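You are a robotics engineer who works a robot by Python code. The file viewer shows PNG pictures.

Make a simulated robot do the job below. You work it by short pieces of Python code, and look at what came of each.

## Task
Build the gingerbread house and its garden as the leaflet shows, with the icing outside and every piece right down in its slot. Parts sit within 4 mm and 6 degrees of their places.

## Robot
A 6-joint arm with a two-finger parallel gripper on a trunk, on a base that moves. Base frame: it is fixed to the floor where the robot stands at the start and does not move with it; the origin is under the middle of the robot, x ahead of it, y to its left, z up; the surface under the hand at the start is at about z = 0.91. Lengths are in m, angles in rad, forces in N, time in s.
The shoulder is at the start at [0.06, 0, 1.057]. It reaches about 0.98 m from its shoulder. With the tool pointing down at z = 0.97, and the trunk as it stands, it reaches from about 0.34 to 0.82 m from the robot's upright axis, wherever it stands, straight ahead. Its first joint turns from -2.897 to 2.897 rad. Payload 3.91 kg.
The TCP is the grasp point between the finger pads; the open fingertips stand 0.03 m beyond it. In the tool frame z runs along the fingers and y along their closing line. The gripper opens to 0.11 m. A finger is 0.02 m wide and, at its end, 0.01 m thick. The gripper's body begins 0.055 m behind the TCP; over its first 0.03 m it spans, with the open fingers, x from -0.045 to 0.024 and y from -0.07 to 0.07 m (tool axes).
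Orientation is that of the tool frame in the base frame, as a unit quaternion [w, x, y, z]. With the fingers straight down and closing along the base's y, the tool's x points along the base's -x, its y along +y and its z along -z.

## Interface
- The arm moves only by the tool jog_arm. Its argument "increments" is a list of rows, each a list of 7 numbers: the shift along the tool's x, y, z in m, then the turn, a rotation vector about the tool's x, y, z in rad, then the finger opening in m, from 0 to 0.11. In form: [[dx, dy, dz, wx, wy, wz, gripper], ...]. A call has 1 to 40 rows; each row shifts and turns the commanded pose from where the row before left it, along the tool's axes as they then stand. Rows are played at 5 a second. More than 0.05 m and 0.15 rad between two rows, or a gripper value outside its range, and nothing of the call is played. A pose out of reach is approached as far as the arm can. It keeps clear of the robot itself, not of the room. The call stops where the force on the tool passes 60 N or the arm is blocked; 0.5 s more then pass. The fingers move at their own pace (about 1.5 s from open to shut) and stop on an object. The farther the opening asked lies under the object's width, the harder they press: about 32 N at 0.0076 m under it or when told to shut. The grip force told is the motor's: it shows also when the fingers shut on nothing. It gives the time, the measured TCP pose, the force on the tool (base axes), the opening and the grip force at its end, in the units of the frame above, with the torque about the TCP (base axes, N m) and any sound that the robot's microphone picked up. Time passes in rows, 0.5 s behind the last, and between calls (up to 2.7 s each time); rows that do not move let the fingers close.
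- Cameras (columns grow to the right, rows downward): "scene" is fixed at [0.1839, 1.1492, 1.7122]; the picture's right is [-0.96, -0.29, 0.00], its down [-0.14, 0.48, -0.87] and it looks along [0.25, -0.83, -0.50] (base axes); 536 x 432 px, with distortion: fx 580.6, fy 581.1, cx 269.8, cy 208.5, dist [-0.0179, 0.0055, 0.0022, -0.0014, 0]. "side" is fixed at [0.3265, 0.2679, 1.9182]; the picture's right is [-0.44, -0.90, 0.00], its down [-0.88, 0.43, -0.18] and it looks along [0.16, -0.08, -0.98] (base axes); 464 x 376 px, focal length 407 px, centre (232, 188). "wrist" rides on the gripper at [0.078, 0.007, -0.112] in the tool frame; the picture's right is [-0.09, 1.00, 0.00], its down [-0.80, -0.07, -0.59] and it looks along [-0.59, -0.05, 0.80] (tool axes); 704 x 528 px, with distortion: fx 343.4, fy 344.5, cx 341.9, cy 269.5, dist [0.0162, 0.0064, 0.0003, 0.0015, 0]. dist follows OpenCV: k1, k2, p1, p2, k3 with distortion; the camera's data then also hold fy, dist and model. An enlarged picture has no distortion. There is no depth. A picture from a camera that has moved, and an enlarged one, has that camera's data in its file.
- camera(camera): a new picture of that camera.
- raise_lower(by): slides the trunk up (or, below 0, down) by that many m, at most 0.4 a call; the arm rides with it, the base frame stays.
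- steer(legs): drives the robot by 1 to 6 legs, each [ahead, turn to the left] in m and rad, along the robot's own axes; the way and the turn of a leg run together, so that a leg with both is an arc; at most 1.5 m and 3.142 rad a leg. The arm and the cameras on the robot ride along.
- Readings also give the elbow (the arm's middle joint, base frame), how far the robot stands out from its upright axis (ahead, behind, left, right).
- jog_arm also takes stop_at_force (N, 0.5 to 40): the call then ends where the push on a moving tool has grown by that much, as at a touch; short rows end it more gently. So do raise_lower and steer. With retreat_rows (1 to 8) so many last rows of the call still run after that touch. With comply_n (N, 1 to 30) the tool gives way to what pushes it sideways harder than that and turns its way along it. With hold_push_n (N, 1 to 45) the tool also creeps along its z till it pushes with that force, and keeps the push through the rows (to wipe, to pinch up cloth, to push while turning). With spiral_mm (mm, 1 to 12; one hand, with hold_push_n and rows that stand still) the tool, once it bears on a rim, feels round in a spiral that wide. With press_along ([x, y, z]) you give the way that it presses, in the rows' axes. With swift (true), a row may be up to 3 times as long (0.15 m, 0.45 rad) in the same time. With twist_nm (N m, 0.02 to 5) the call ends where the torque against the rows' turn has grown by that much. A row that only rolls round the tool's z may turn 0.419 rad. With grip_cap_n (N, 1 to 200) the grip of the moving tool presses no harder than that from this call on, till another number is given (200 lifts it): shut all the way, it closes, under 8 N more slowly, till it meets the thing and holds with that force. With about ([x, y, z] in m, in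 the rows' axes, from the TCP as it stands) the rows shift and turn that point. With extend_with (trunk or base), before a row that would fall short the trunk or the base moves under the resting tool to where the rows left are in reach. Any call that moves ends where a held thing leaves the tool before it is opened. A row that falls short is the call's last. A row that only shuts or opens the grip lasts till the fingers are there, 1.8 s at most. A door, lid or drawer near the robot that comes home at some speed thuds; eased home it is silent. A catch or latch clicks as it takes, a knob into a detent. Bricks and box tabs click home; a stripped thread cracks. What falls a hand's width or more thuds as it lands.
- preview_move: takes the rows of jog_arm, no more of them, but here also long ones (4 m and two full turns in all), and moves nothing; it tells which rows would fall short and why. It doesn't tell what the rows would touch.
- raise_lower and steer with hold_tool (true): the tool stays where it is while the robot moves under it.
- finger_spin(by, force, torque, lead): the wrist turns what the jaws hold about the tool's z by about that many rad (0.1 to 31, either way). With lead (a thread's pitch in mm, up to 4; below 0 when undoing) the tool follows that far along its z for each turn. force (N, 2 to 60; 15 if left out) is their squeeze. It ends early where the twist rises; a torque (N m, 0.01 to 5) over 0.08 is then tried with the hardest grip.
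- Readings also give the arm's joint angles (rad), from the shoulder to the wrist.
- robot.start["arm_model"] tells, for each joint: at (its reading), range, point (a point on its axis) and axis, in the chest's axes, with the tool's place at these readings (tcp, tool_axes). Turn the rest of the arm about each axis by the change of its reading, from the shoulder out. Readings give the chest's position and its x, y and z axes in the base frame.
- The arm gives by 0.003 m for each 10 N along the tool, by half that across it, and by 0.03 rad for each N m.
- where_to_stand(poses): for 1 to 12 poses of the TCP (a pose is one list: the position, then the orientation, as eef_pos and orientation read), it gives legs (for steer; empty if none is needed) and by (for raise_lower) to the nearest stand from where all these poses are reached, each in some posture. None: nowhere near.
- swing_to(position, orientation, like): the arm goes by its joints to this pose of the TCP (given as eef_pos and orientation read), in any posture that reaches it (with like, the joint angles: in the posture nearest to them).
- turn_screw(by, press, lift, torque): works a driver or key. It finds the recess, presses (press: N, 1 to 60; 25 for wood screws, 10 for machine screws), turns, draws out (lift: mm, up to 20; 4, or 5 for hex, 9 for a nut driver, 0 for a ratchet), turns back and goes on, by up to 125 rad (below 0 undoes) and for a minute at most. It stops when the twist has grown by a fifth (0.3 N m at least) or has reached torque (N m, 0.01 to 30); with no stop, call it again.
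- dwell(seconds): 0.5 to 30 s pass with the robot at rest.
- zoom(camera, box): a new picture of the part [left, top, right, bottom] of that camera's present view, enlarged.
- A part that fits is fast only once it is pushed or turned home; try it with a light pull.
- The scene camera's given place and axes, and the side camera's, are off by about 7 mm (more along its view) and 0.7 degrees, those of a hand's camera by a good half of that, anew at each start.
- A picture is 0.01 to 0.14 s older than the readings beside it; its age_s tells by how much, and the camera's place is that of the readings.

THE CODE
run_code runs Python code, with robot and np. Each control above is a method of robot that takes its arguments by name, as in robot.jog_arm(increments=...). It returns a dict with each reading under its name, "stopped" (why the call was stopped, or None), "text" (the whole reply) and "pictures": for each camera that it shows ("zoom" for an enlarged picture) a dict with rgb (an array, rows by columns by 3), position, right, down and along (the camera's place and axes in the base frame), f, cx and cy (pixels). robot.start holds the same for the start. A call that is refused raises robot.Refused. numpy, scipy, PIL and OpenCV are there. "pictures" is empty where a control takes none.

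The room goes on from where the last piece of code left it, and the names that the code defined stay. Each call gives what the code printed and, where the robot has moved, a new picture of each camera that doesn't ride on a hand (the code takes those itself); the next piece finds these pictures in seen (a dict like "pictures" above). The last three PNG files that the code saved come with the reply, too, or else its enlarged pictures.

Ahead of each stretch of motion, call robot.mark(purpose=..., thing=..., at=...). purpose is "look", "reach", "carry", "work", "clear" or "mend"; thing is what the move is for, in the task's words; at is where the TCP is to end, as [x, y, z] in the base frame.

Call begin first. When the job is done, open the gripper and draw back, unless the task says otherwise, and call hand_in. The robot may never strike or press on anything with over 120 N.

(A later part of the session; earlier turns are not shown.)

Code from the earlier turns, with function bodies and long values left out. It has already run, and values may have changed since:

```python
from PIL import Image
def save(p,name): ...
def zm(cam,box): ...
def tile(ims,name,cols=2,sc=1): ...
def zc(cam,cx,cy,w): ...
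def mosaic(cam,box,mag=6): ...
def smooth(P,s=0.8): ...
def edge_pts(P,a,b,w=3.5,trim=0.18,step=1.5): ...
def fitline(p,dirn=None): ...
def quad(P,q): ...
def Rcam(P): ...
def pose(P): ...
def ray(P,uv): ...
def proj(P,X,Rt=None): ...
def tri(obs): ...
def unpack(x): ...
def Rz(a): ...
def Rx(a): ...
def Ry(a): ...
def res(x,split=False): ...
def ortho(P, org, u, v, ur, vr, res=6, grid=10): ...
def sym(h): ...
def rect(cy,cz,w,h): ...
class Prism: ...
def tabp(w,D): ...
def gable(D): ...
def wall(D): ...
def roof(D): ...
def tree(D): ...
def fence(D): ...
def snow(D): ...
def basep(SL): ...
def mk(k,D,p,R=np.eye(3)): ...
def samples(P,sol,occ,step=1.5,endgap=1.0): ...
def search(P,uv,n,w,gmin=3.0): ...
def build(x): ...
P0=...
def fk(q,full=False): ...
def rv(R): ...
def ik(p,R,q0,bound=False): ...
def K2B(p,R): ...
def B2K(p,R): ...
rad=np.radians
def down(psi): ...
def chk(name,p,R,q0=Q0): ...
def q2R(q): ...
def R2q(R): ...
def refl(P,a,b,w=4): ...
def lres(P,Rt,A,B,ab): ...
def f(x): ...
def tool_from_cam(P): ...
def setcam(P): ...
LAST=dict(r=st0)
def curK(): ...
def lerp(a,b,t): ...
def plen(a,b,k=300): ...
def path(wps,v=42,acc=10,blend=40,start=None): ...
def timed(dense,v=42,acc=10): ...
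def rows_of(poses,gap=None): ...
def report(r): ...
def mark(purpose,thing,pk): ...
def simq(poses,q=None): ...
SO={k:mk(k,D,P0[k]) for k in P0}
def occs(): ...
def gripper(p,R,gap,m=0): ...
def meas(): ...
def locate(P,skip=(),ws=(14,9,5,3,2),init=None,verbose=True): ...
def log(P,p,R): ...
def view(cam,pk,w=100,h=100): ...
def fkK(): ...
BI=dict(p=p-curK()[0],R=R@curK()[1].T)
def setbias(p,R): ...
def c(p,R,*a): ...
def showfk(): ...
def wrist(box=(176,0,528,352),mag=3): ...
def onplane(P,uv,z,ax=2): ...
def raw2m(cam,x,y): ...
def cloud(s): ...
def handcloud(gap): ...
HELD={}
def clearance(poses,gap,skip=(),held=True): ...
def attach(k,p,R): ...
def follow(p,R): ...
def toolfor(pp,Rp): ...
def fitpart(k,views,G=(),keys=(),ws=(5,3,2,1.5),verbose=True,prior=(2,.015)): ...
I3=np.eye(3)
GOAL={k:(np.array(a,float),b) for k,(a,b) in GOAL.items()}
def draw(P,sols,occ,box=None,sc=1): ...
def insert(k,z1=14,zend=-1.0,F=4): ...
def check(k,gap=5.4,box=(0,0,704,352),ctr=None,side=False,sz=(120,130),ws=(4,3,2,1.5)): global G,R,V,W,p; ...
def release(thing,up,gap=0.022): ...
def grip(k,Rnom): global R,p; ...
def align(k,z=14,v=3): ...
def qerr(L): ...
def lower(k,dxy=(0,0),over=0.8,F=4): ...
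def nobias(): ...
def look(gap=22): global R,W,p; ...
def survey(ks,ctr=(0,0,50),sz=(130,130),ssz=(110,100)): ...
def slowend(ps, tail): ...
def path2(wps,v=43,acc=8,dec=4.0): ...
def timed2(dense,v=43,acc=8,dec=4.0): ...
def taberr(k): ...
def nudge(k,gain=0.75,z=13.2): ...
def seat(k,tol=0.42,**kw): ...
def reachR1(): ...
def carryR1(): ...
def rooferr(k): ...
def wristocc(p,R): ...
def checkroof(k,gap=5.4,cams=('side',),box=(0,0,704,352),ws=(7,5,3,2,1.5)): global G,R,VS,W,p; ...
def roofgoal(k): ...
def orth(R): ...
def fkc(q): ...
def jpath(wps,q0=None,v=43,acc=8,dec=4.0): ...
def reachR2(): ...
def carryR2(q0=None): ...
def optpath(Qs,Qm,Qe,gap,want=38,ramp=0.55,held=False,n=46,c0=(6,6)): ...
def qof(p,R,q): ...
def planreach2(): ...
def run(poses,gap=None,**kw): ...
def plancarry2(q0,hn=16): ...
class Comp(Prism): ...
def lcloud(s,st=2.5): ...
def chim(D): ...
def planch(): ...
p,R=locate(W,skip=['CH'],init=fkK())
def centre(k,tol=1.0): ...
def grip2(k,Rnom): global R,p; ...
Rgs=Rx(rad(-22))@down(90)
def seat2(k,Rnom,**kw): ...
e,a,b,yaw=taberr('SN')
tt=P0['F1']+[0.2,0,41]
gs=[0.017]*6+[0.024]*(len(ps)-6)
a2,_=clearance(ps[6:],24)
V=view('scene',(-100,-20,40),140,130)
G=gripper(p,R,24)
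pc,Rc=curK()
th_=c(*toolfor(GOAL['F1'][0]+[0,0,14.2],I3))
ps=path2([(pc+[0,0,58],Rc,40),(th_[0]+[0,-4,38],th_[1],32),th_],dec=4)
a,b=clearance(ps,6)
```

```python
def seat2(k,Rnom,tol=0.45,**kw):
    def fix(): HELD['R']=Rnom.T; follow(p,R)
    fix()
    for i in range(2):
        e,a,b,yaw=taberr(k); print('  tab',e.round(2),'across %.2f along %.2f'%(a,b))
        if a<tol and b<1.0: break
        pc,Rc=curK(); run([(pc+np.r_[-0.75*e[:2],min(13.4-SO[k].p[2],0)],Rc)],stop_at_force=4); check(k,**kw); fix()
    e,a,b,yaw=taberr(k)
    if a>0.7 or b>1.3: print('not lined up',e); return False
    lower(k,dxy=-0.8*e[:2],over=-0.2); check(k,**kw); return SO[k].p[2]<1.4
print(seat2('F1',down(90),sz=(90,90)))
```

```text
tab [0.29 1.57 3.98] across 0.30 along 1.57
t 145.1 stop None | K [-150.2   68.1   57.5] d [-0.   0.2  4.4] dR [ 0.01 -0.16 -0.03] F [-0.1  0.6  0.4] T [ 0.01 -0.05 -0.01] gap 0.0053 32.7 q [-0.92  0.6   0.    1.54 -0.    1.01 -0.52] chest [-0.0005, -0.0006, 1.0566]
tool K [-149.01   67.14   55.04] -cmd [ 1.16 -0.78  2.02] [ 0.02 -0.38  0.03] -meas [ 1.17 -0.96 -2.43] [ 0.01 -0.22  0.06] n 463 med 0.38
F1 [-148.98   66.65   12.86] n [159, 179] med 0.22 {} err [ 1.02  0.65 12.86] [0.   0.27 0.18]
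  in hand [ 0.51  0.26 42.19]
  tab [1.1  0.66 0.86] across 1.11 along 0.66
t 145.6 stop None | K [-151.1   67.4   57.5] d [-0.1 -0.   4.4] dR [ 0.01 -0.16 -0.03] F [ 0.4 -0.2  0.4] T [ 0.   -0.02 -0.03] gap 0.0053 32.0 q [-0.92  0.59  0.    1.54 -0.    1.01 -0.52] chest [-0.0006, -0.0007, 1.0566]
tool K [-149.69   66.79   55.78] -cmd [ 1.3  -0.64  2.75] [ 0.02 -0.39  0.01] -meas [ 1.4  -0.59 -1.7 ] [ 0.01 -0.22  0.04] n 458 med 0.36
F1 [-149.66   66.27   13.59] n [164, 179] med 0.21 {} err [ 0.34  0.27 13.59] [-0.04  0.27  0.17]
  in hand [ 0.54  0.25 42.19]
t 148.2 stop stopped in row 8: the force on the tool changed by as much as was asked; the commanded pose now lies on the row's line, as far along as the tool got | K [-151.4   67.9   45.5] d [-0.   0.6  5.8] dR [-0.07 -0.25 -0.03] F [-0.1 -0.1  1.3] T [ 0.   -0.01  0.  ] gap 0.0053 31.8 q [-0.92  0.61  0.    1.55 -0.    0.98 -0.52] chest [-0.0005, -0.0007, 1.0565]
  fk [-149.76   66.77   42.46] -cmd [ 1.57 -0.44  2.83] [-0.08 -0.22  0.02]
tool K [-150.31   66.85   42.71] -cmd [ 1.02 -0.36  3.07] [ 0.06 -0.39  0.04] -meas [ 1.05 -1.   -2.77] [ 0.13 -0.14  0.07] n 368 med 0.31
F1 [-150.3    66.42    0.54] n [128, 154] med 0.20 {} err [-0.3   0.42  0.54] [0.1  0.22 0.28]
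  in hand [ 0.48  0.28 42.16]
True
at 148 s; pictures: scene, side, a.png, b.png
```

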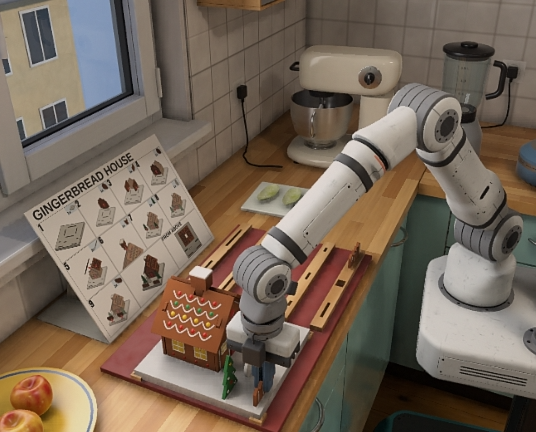

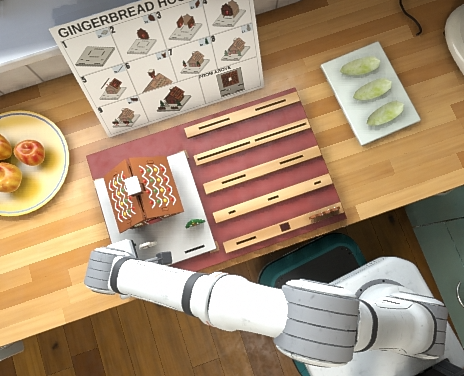

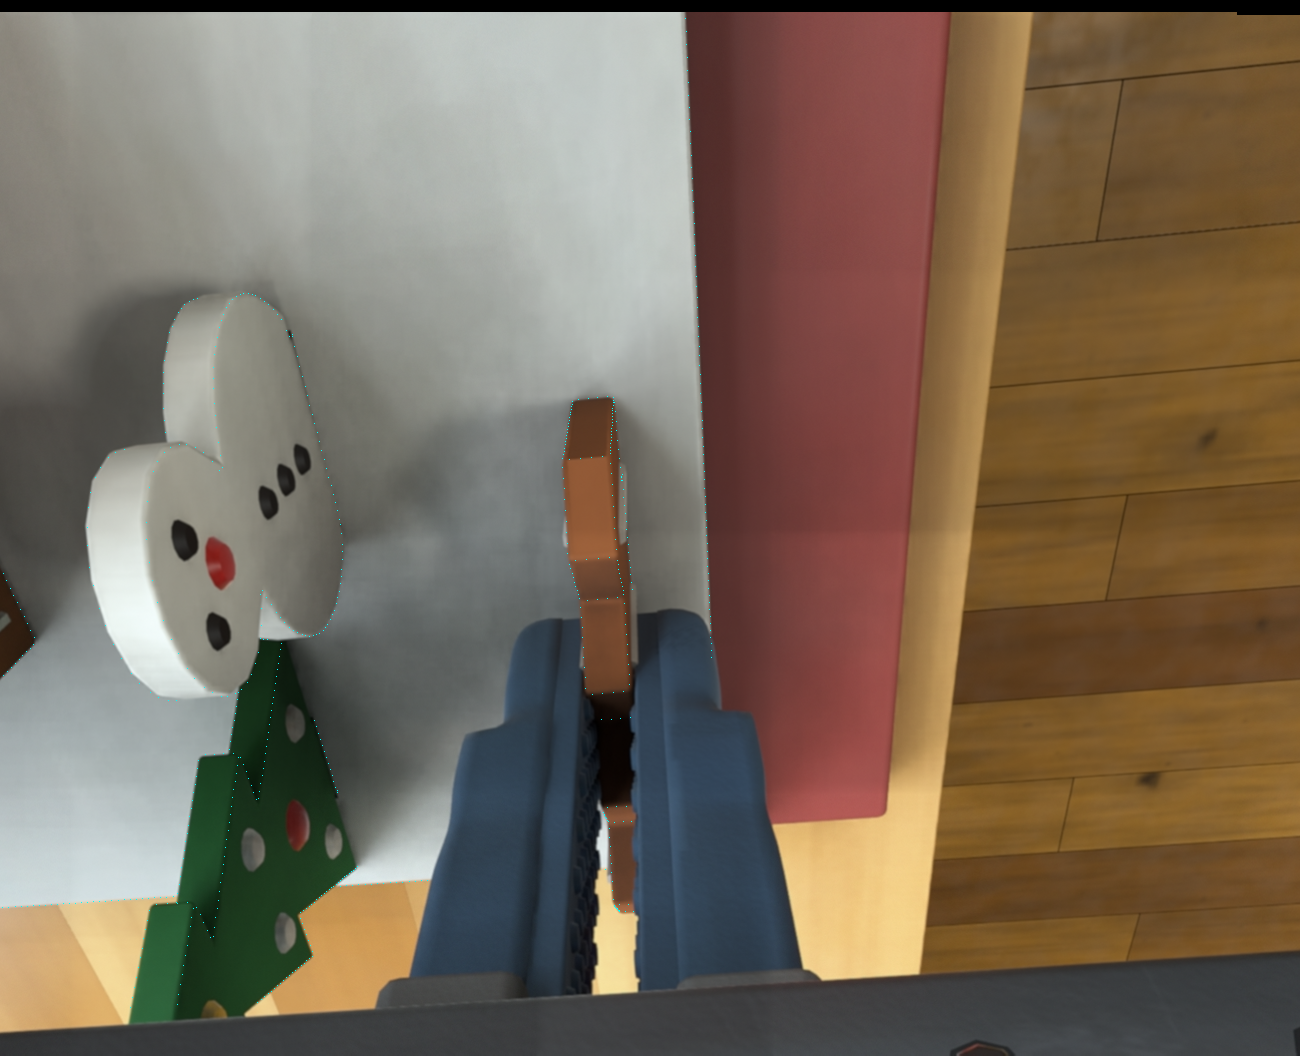

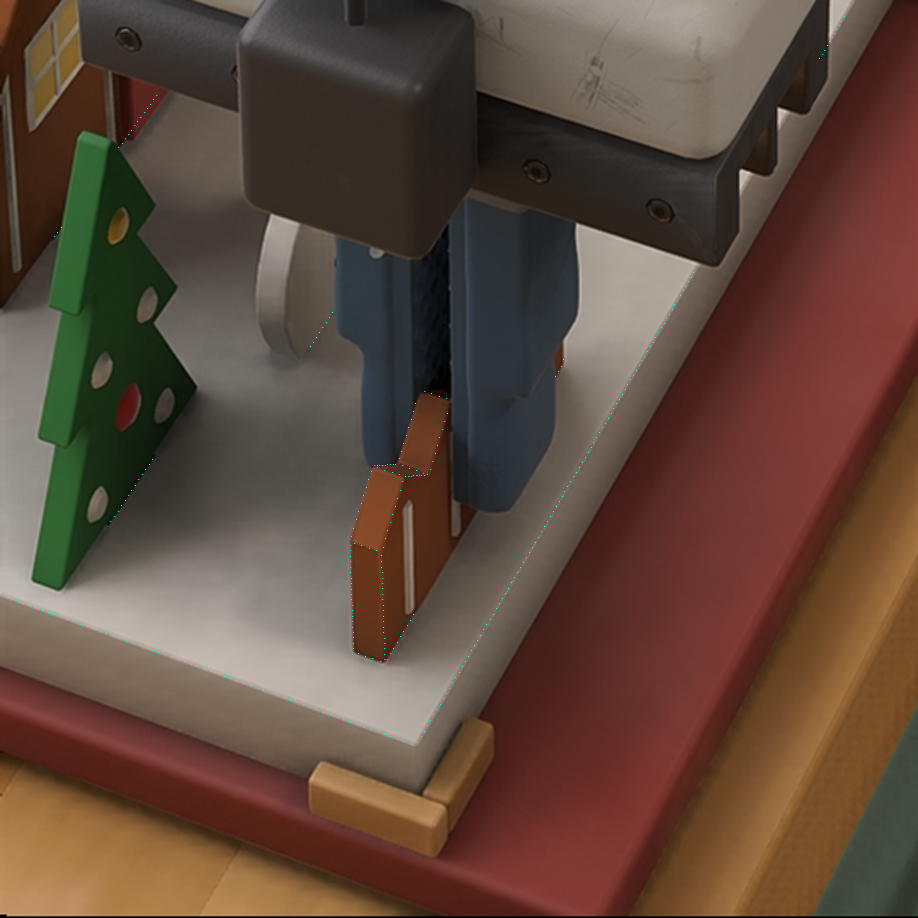

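```python
release('fence',[0,0,45],0.017); B0=np.array([0.6,-0.5,2.4]); nobias(); BI['R']=Ry(rad(-0.25)); pc,Rc=curK(); tt=P0['F2']+[0.2,0,42]
ps=path2([(pc+[0,0,62],Rc,34),c(tt+[0,4,66],down(90),42),c(tt,down(90))],dec=3.5,acc=7)
assert simq(ps)>0.02 and LAST['r']['finger_gap']>0.015; gs=[0.017]*8+[0.024]*(len(ps)-8); a,_=clearance(ps[:8],17); a2,_=clearance(ps[8:],24); assert min(a+a2)>=4
t=robot.preview_move(increments=rows_of(ps,gs)[0])['text']; print(t); assert 'every row' in t
mark('reach','fence',tt); r=run(ps,gs); showfk(); look(24)
```

```text
t 148.7 stop None | K [-151.4   67.9   45.2] d [-0.   0.7  5.5] dR [-0.07 -0.25 -0.03] F [-0.3  0.6  0.3] T [-0.01 -0.01 -0.03] gap 0.0172 0.1 q [-0.92  0.61  0.    1.55 -0.    0.98 -0.52] chest [-0.0005, -0.0006, 1.0566]
rows 20 min margin 0.04 max dq 0.13
hand [5, 5, 10, 24, 27, 38, 43, 41]
hand [52, 78, 78, 78, 58, 43, 27, 10, 9, 8, 9, 9]
every row is in reach
t 153.0 stop None | K [-170.8 -381.3   41.2] d [-0.4  1.1  6.2] dR [-0.01 -0.09  0.06] F [-0.7  0.1 -0.4] T [ 0.03 -0.01  0.04] gap 0.0244 0.1 q [-0.09 -0.03  0.    2.52  0.    0.65 -1.36] chest [-0.0005, -0.0007, 1.0566]
  fk [-170.03 -383.03   38.38] -cmd [ 0.3  -0.61  3.4 ] [ 0.03 -0.05  0.17]
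tool K [-170.35 -383.46   38.94] -cmd [-0.01 -1.04  3.97] [ 0.15 -0.47 -0.07] -meas [ 0.41 -2.14 -2.23] [ 0.16 -0.38 -0.12] n 155 med 0.53
at 153 s; pictures: scene, side, a.png
```

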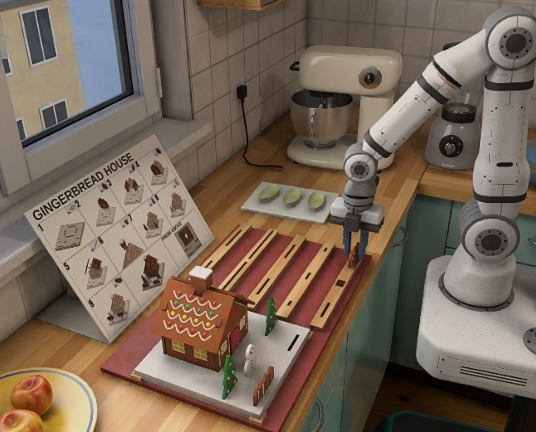

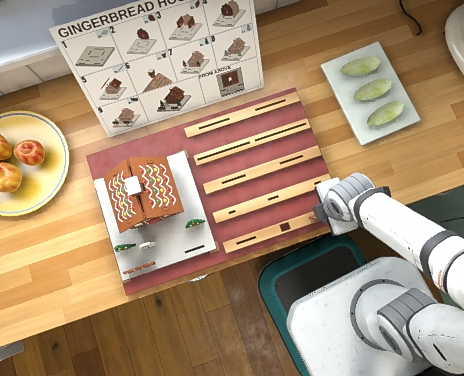

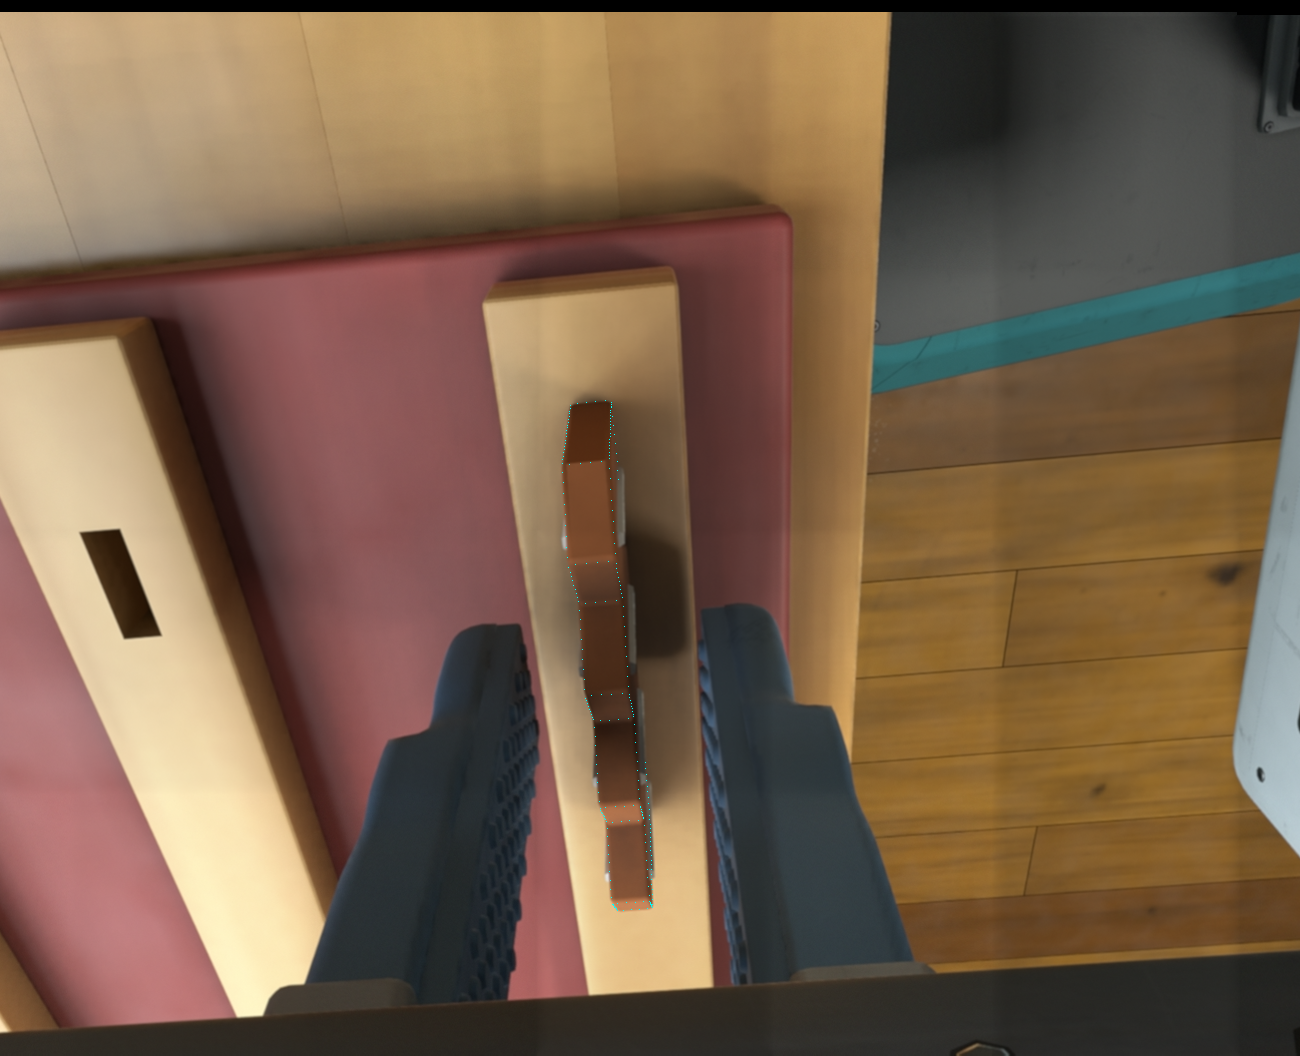

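```python
grip2('F2',down(90)); B0=np.array([0.6,-0.6,2.8]); nobias(); BI['R']=Ry(rad(-0.25)); pc,Rc=curK(); th_=c(*toolfor(GOAL['F2'][0]+[0,0,14.5],I3))
ps=path2([(pc+[0,0,58],Rc,40),(th_[0]+[0,-4,38],th_[1],32),th_],dec=4)
assert simq(ps)>0.02; a,b=clearance(ps,6); print(a,b, len(ps), pc, th_[0])
```

```text
off plane -0.54
t 153.8 stop None | K [-170.6 -381.2   41. ] d [-0.2  1.2  6. ] dR [-0.01 -0.09  0.06] F [0.8 0.2 1. ] T [-0.03 -0.01  0.  ] gap 0.0054 31.7 q [-0.09 -0.03  0.    2.52  0.    0.65 -1.35] chest [-0.0005, -0.0007, 1.0566]
  in hand [-0.3   0.15 43.28]
rows 16 min margin 0.04 max dq 0.12
hand [16, 27, 46, 66, 70, 70, 70, 70, 70, 49, 38, 35, 34, 32, 28, 27]
part [0, 3, 21, 41, 45, 45, 45, 45, 45, 40, 40, 30, 16, 7, 3, 2]
[16, 27, 46, 66, 70, 70, 70, 70, 70, 49, 38, 35, 34, 32, 28, 27] [0, 3, 21, 41, 45, 45, 45, 45, 45, 40, 40, 30, 16, 7, 3, 2] 16 [-170.3303 -382.4255   34.9761] [-150.45    -65.7002   54.9832]
at 154 s; pictures: scene, side
```

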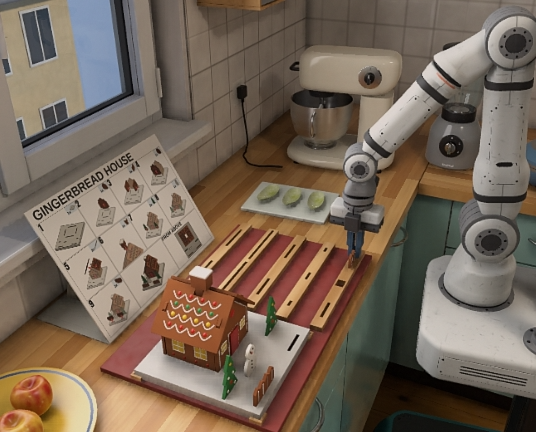

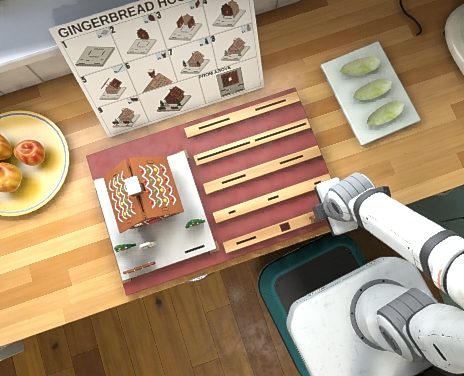

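```python
print(SO['F2'].p, HELD, fkK()[0], curK()[0])
_=check('F2',sz=(90,90),ws=(6,4,2,1.5)); print(SO['F2'].p, BI['p'])
```

```text
[-169.9303 -382.9255   -4.6239] {'k': 'F2', 'p': array([-0.3002,  0.15  , 43.2832]), 'R': array([[-0., -1.,  0.],
       [-1.,  0.,  0.],
       [ 0.,  0., -1.]])} [-170.1038 -383.0491   38.0994] [-170.3303 -382.4255   34.9761]
tool K [-170.1  -383.05   38.1 ] -cmd [ 0.23 -0.62  3.12] [0.02 0.01 0.05] -meas [ 0.46 -1.85 -2.87] [ 0.03  0.1  -0.  ] n 0 med 0.00
F2 [-170.38 -383.55   -4.58] n [117, 148] med 0.25 {} err [ -20.38 -317.55   -4.58] [-0.89  0.44 -0.14]
  in hand [ 0.52  0.09 42.68]
[-170.3807 -383.5527   -4.5812] [ 0.2266 -0.6235  3.1232]
at 154 s; pictures: a.png, b.png
```

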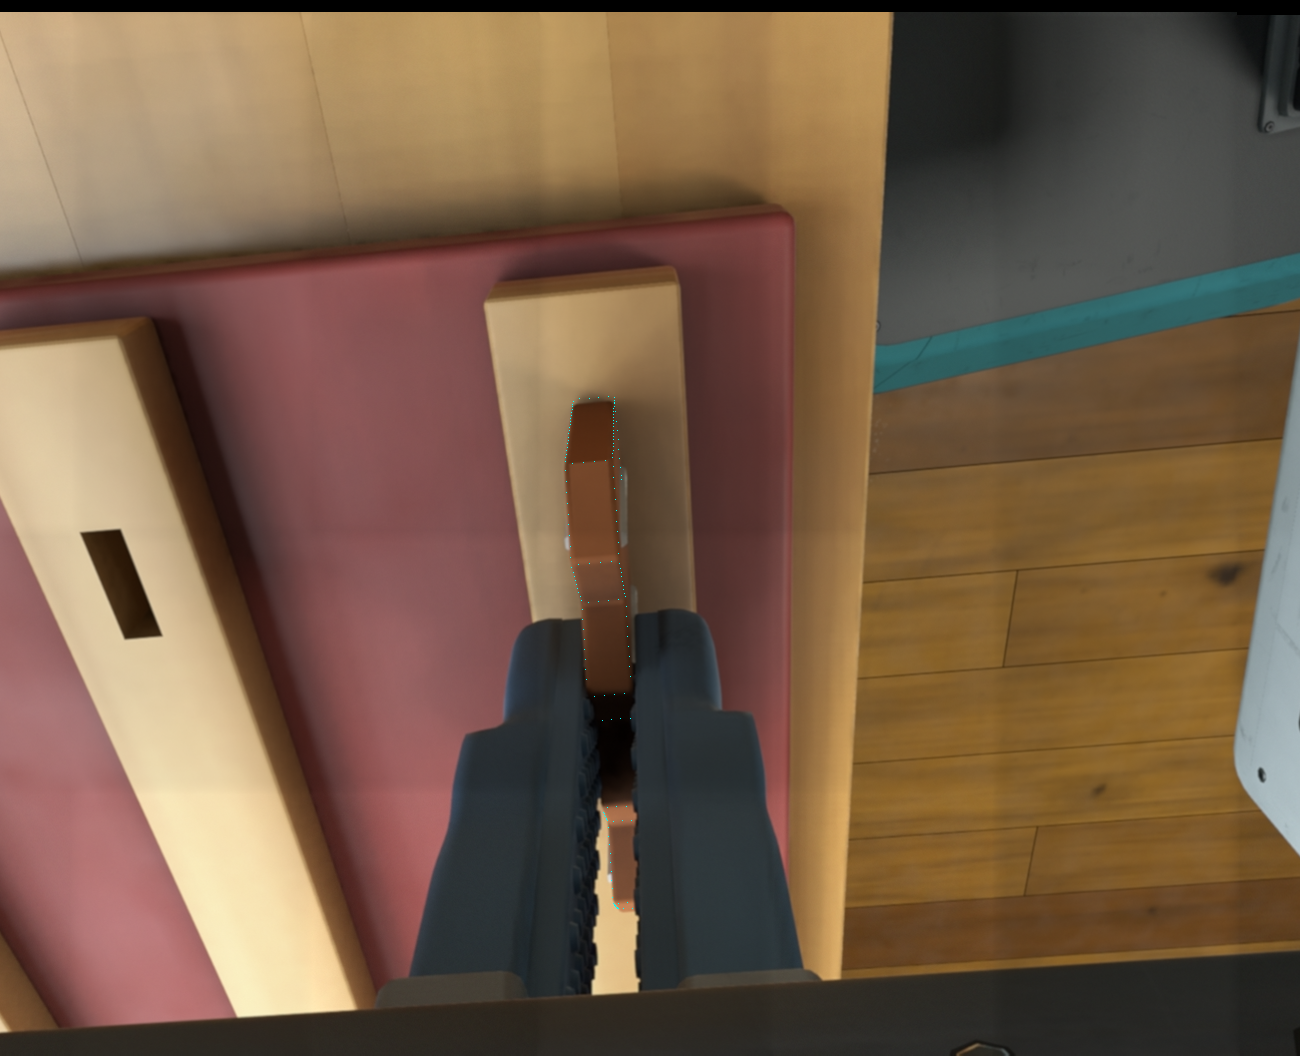

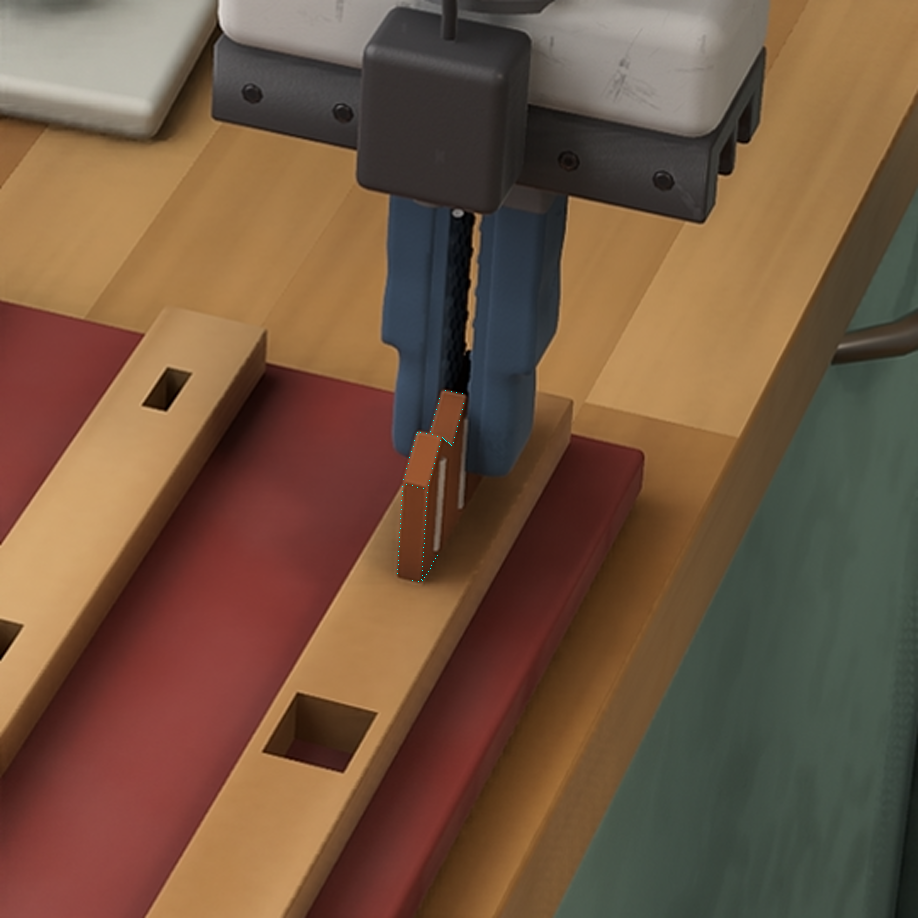

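```python
HELD['R']=down(90).T; HELD['p']=np.array([0.1,0.15,43.0]); follow(*fkK())
nobias(); BI['R']=Ry(rad(-0.25)); pc,Rc=curK(); th_=c(*toolfor(GOAL['F2'][0]+[0,0,14.5],I3))
ps=path2([(pc+[0,0,58],Rc,40),(th_[0]+[0,-4,38],th_[1],32),th_],dec=4)
assert simq(ps)>0.02; a,b=clearance(ps,6)
mark('carry','fence',toolfor(GOAL['F2'][0],I3)[0]); r=run(ps); _=check('F2',sz=(90,90),ws=(6,4,2,1.5))
```

```text
rows 16 min margin 0.04 max dq 0.12
hand [16, 27, 46, 66, 70, 70, 70, 70, 70, 48, 38, 35, 34, 32, 28, 27]
part [1, 3, 21, 41, 45, 45, 45, 45, 45, 40, 40, 30, 16, 7, 3, 2]
t 157.3 stop None | K [-150.4  -64.6   58.2] d [0.1 0.7 3.5] dR [-0.01 -0.09  0.06] F [ 0.1  0.  -0.6] T [0.01 0.02 0.01] gap 0.0053 31.8 q [-0.78  0.35  0.    1.93  0.    0.86 -0.66] chest [-0.0006, -0.0006, 1.0566]
tool K [-149.04  -66.02   58.87] -cmd [ 1.41 -0.72  4.17] [-0.12  0.33  0.13] -meas [ 1.36 -1.41  0.69] [-0.11  0.42  0.08] n 492 med 0.45
F2 [-149.61  -65.06   14.76] n [175, 187] med 0.29 {} err [ 0.39  0.94 14.76] [0.39 0.69 0.58]
  in hand [-1.06  0.13 44.1 ]
at 157 s; pictures: scene, side, a.png, b.png
```

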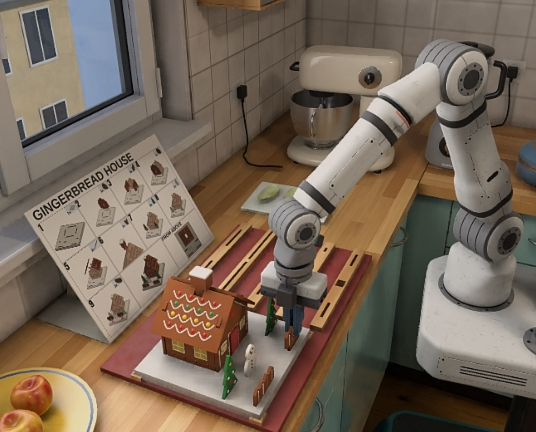

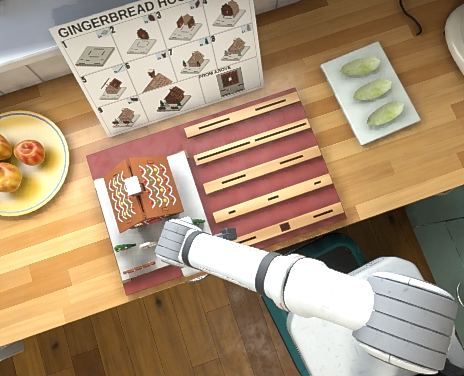

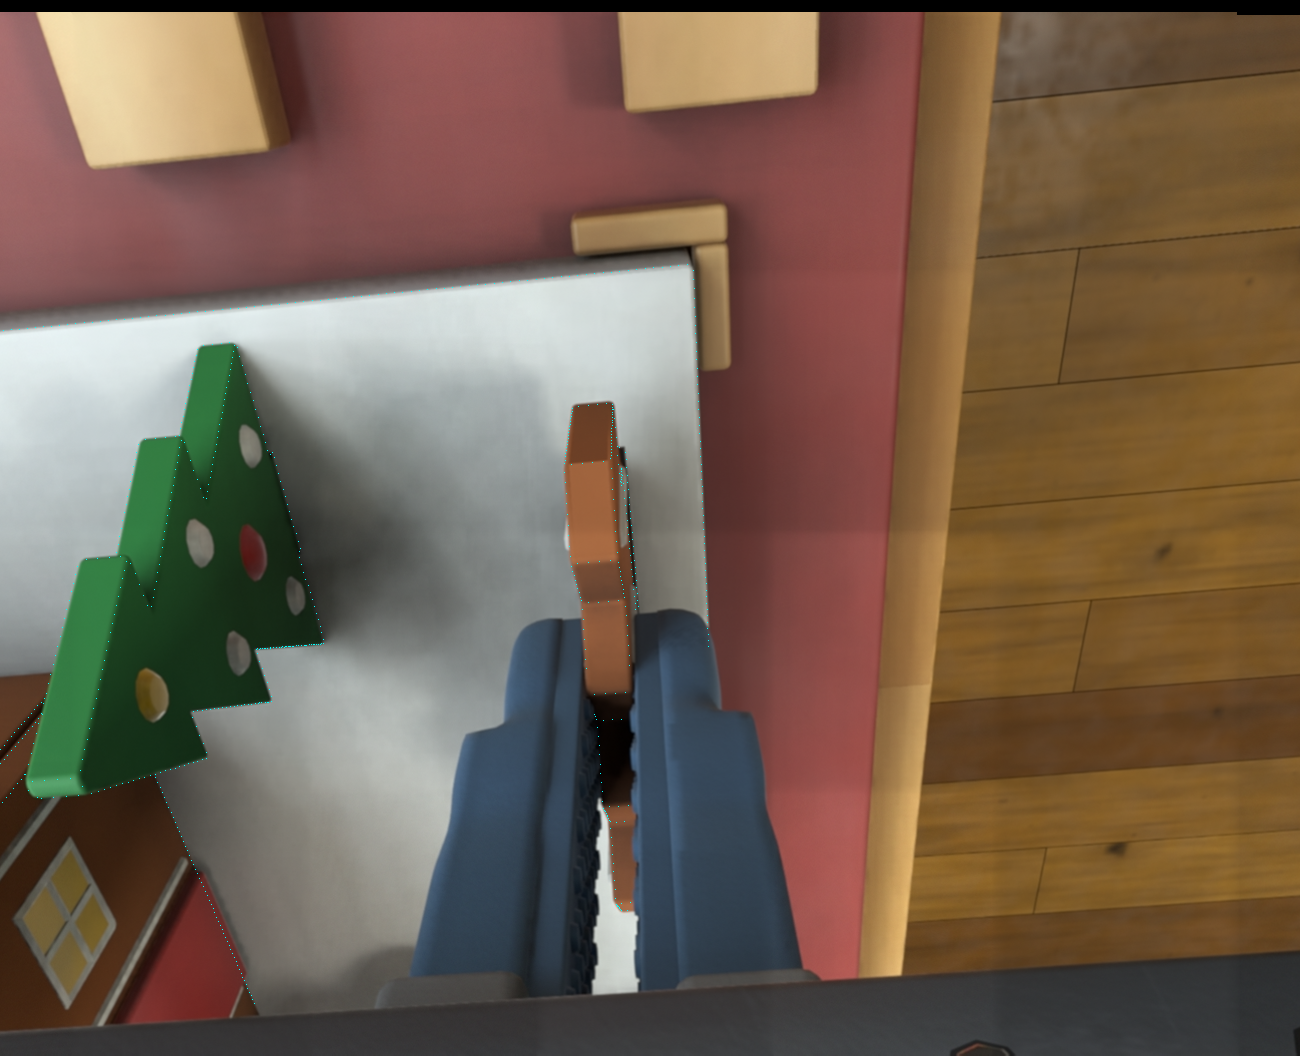

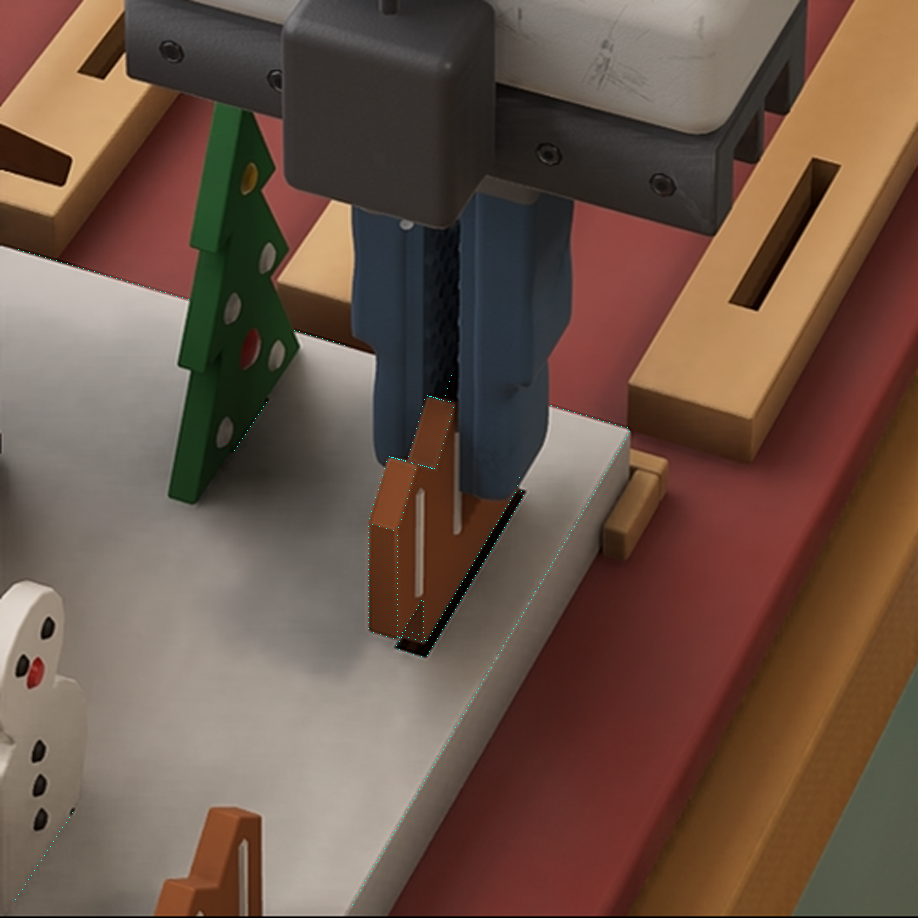

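```python
print(seat2('F2',down(90),sz=(90,90)))
```

```text
tab [0.27 0.92 2.77] across 0.32 along 0.92
t 159.7 stop stopped in row 8: the force on the tool changed by as much as was asked; the commanded pose now lies on the row's line, as far along as the tool got | K [-148.8  -66.7   46.3] d [ 1.8 -0.7  6.1] dR [ 0.07 -0.    0.06] F [-1.   1.3 -0.6] T [ 0.01  0.   -0.02] gap 0.0053 32.4 q [-0.78  0.37  0.    1.95  0.    0.83 -0.66] chest [-0.0005, -0.0006, 1.0566]
  fk [-149.69  -67.11   44.32] -cmd [ 0.97 -1.08  4.18] [-0.06  0.07  0.06]
tool K [-149.31  -67.08   45.94] -cmd [ 1.36 -1.04  5.8 ] [-0.16  0.33  0.11] -meas [-0.49 -0.35 -0.33] [-0.23  0.33  0.06] n 429 med 0.40
F2 [-149.9   -66.55    1.95] n [126, 176] med 0.31 {} err [ 0.1  -0.55  1.95] [-0.2   0.91  0.34]
  in hand [-0.66  0.14 43.99]
False
at 160 s; pictures: scene, side, a.png, b.png
```

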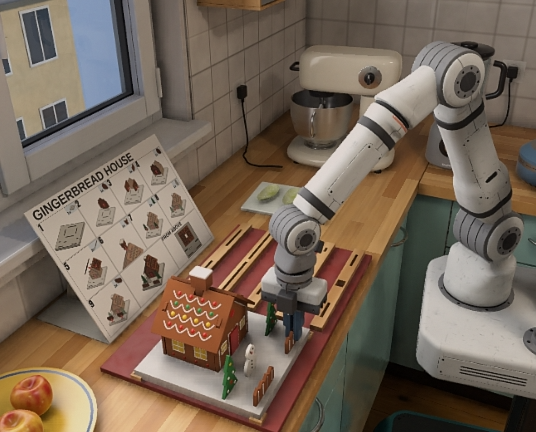

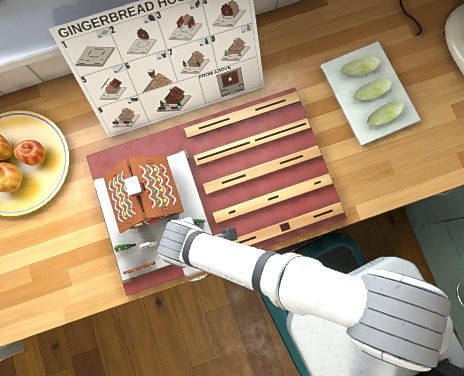

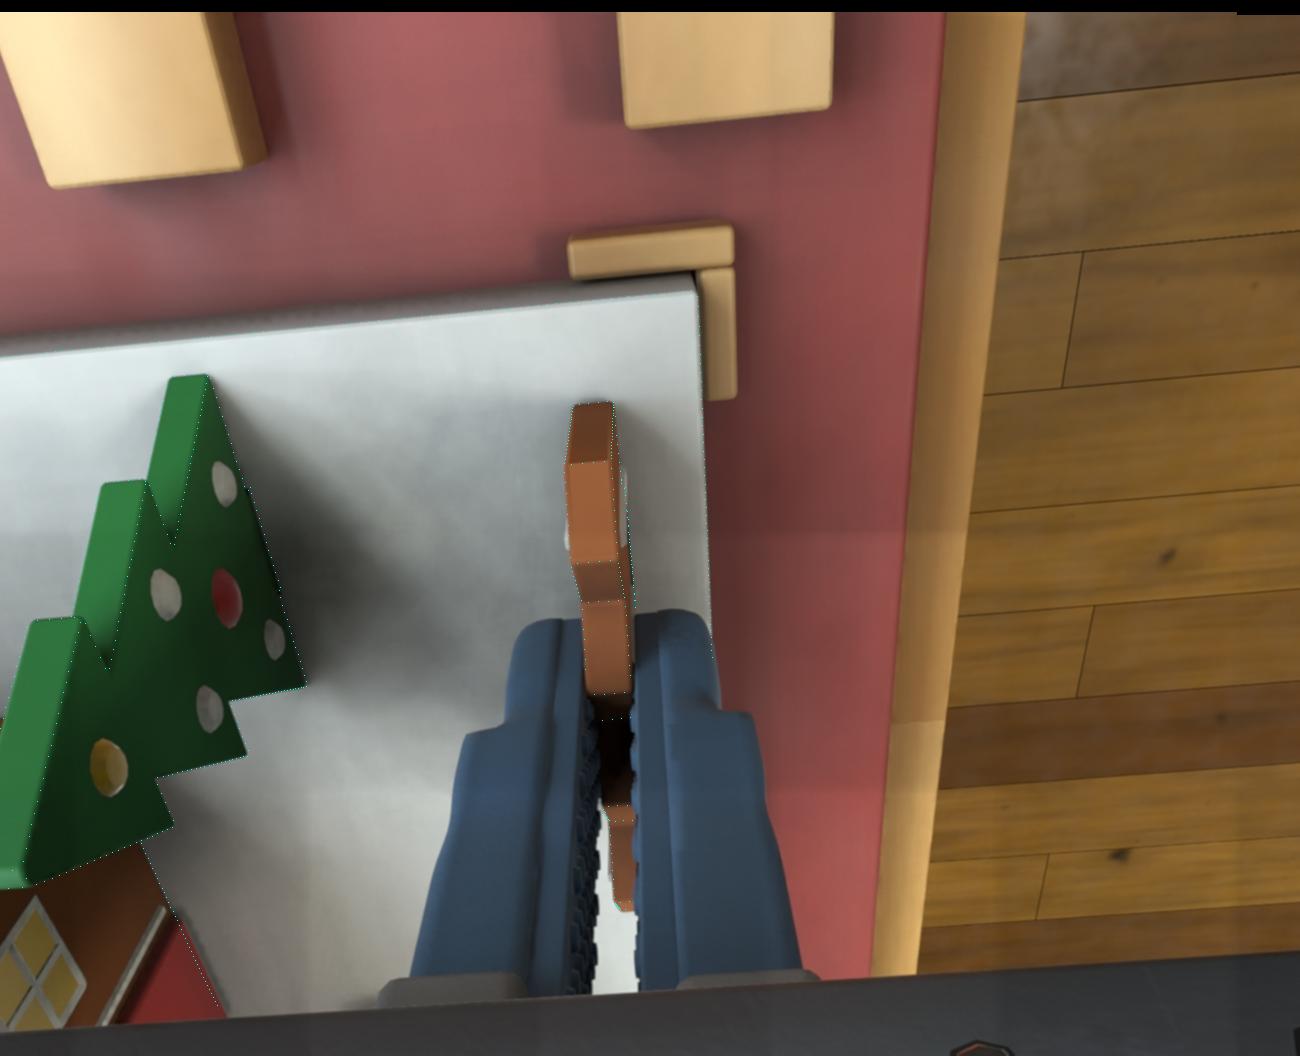

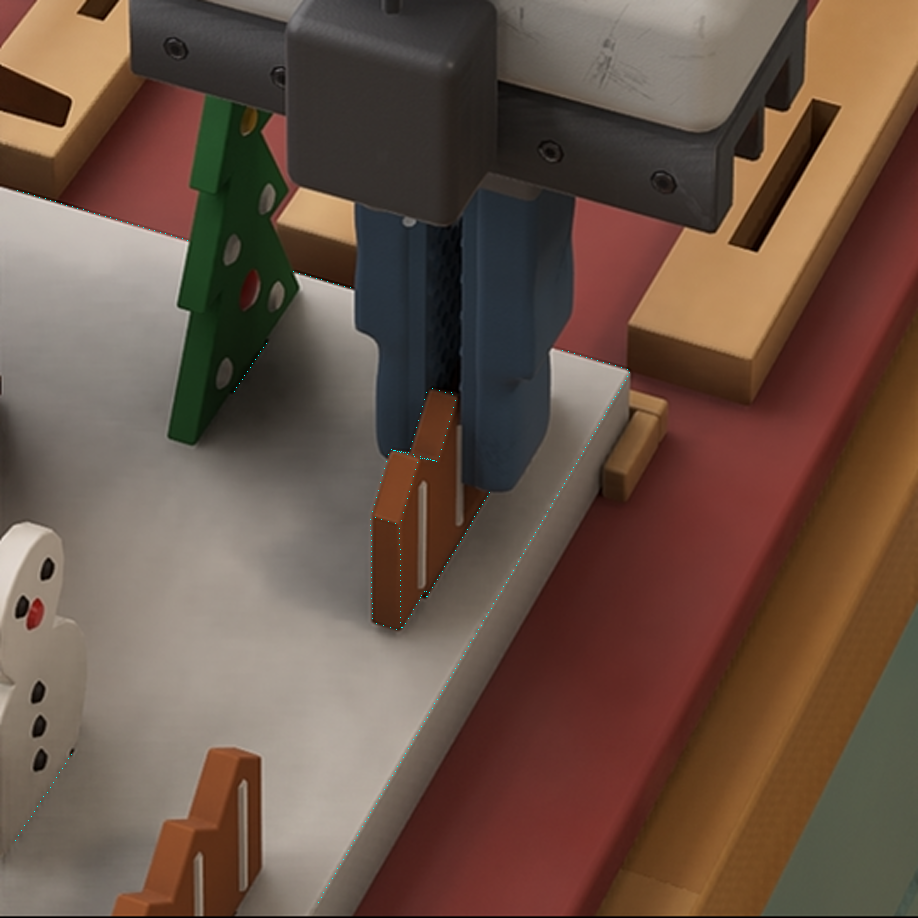

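```python
r=release('fence',[0,0,45],0.017)
W=wrist((0,0,704,352)); p,R=locate(W,skip=['F2'],init=fkK())
V=view('scene',cloud(SO['F2']).mean(0),90,90)
fitpart('F2',[V,W],gripper(p,R,17,1.5),ws=(6,4,2,1.5))
G=gripper(p,R,17)
Image.fromarray(draw(W,SO.values(),occs()+G,(400,0,1700,1056))).save('a.png'); Image.fromarray(draw(V,[SO['F2'],SO['base']],G+occs(),None,1.7)).save('b.png')
```

```text
t 160.2 stop None | K [-150.3  -67.1   48.4] d [ 0.4 -1.1  8.2] dR [ 0.07 -0.    0.06] F [-0.7 -0.8  0.1] T [ 0.03  0.   -0.01] gap 0.0174 0.1 q [-0.78  0.37  0.    1.95  0.    0.83 -0.67] chest [-0.0005, -0.0006, 1.0566]
tool K [-148.75  -68.01   46.92] -cmd [ 1.91 -1.97  6.78] [-0.19  0.33  0.09] -meas [ 1.52 -0.89 -1.46] [-0.25  0.33  0.04] n 448 med 0.41
F2 [-150.07  -66.14    0.9 ] n [177, 308] med 0.42 {} err [-0.07 -0.14  0.9 ] [0.1  0.84 0.63]
at 160 s; pictures: scene, side, a.png, b.png
```

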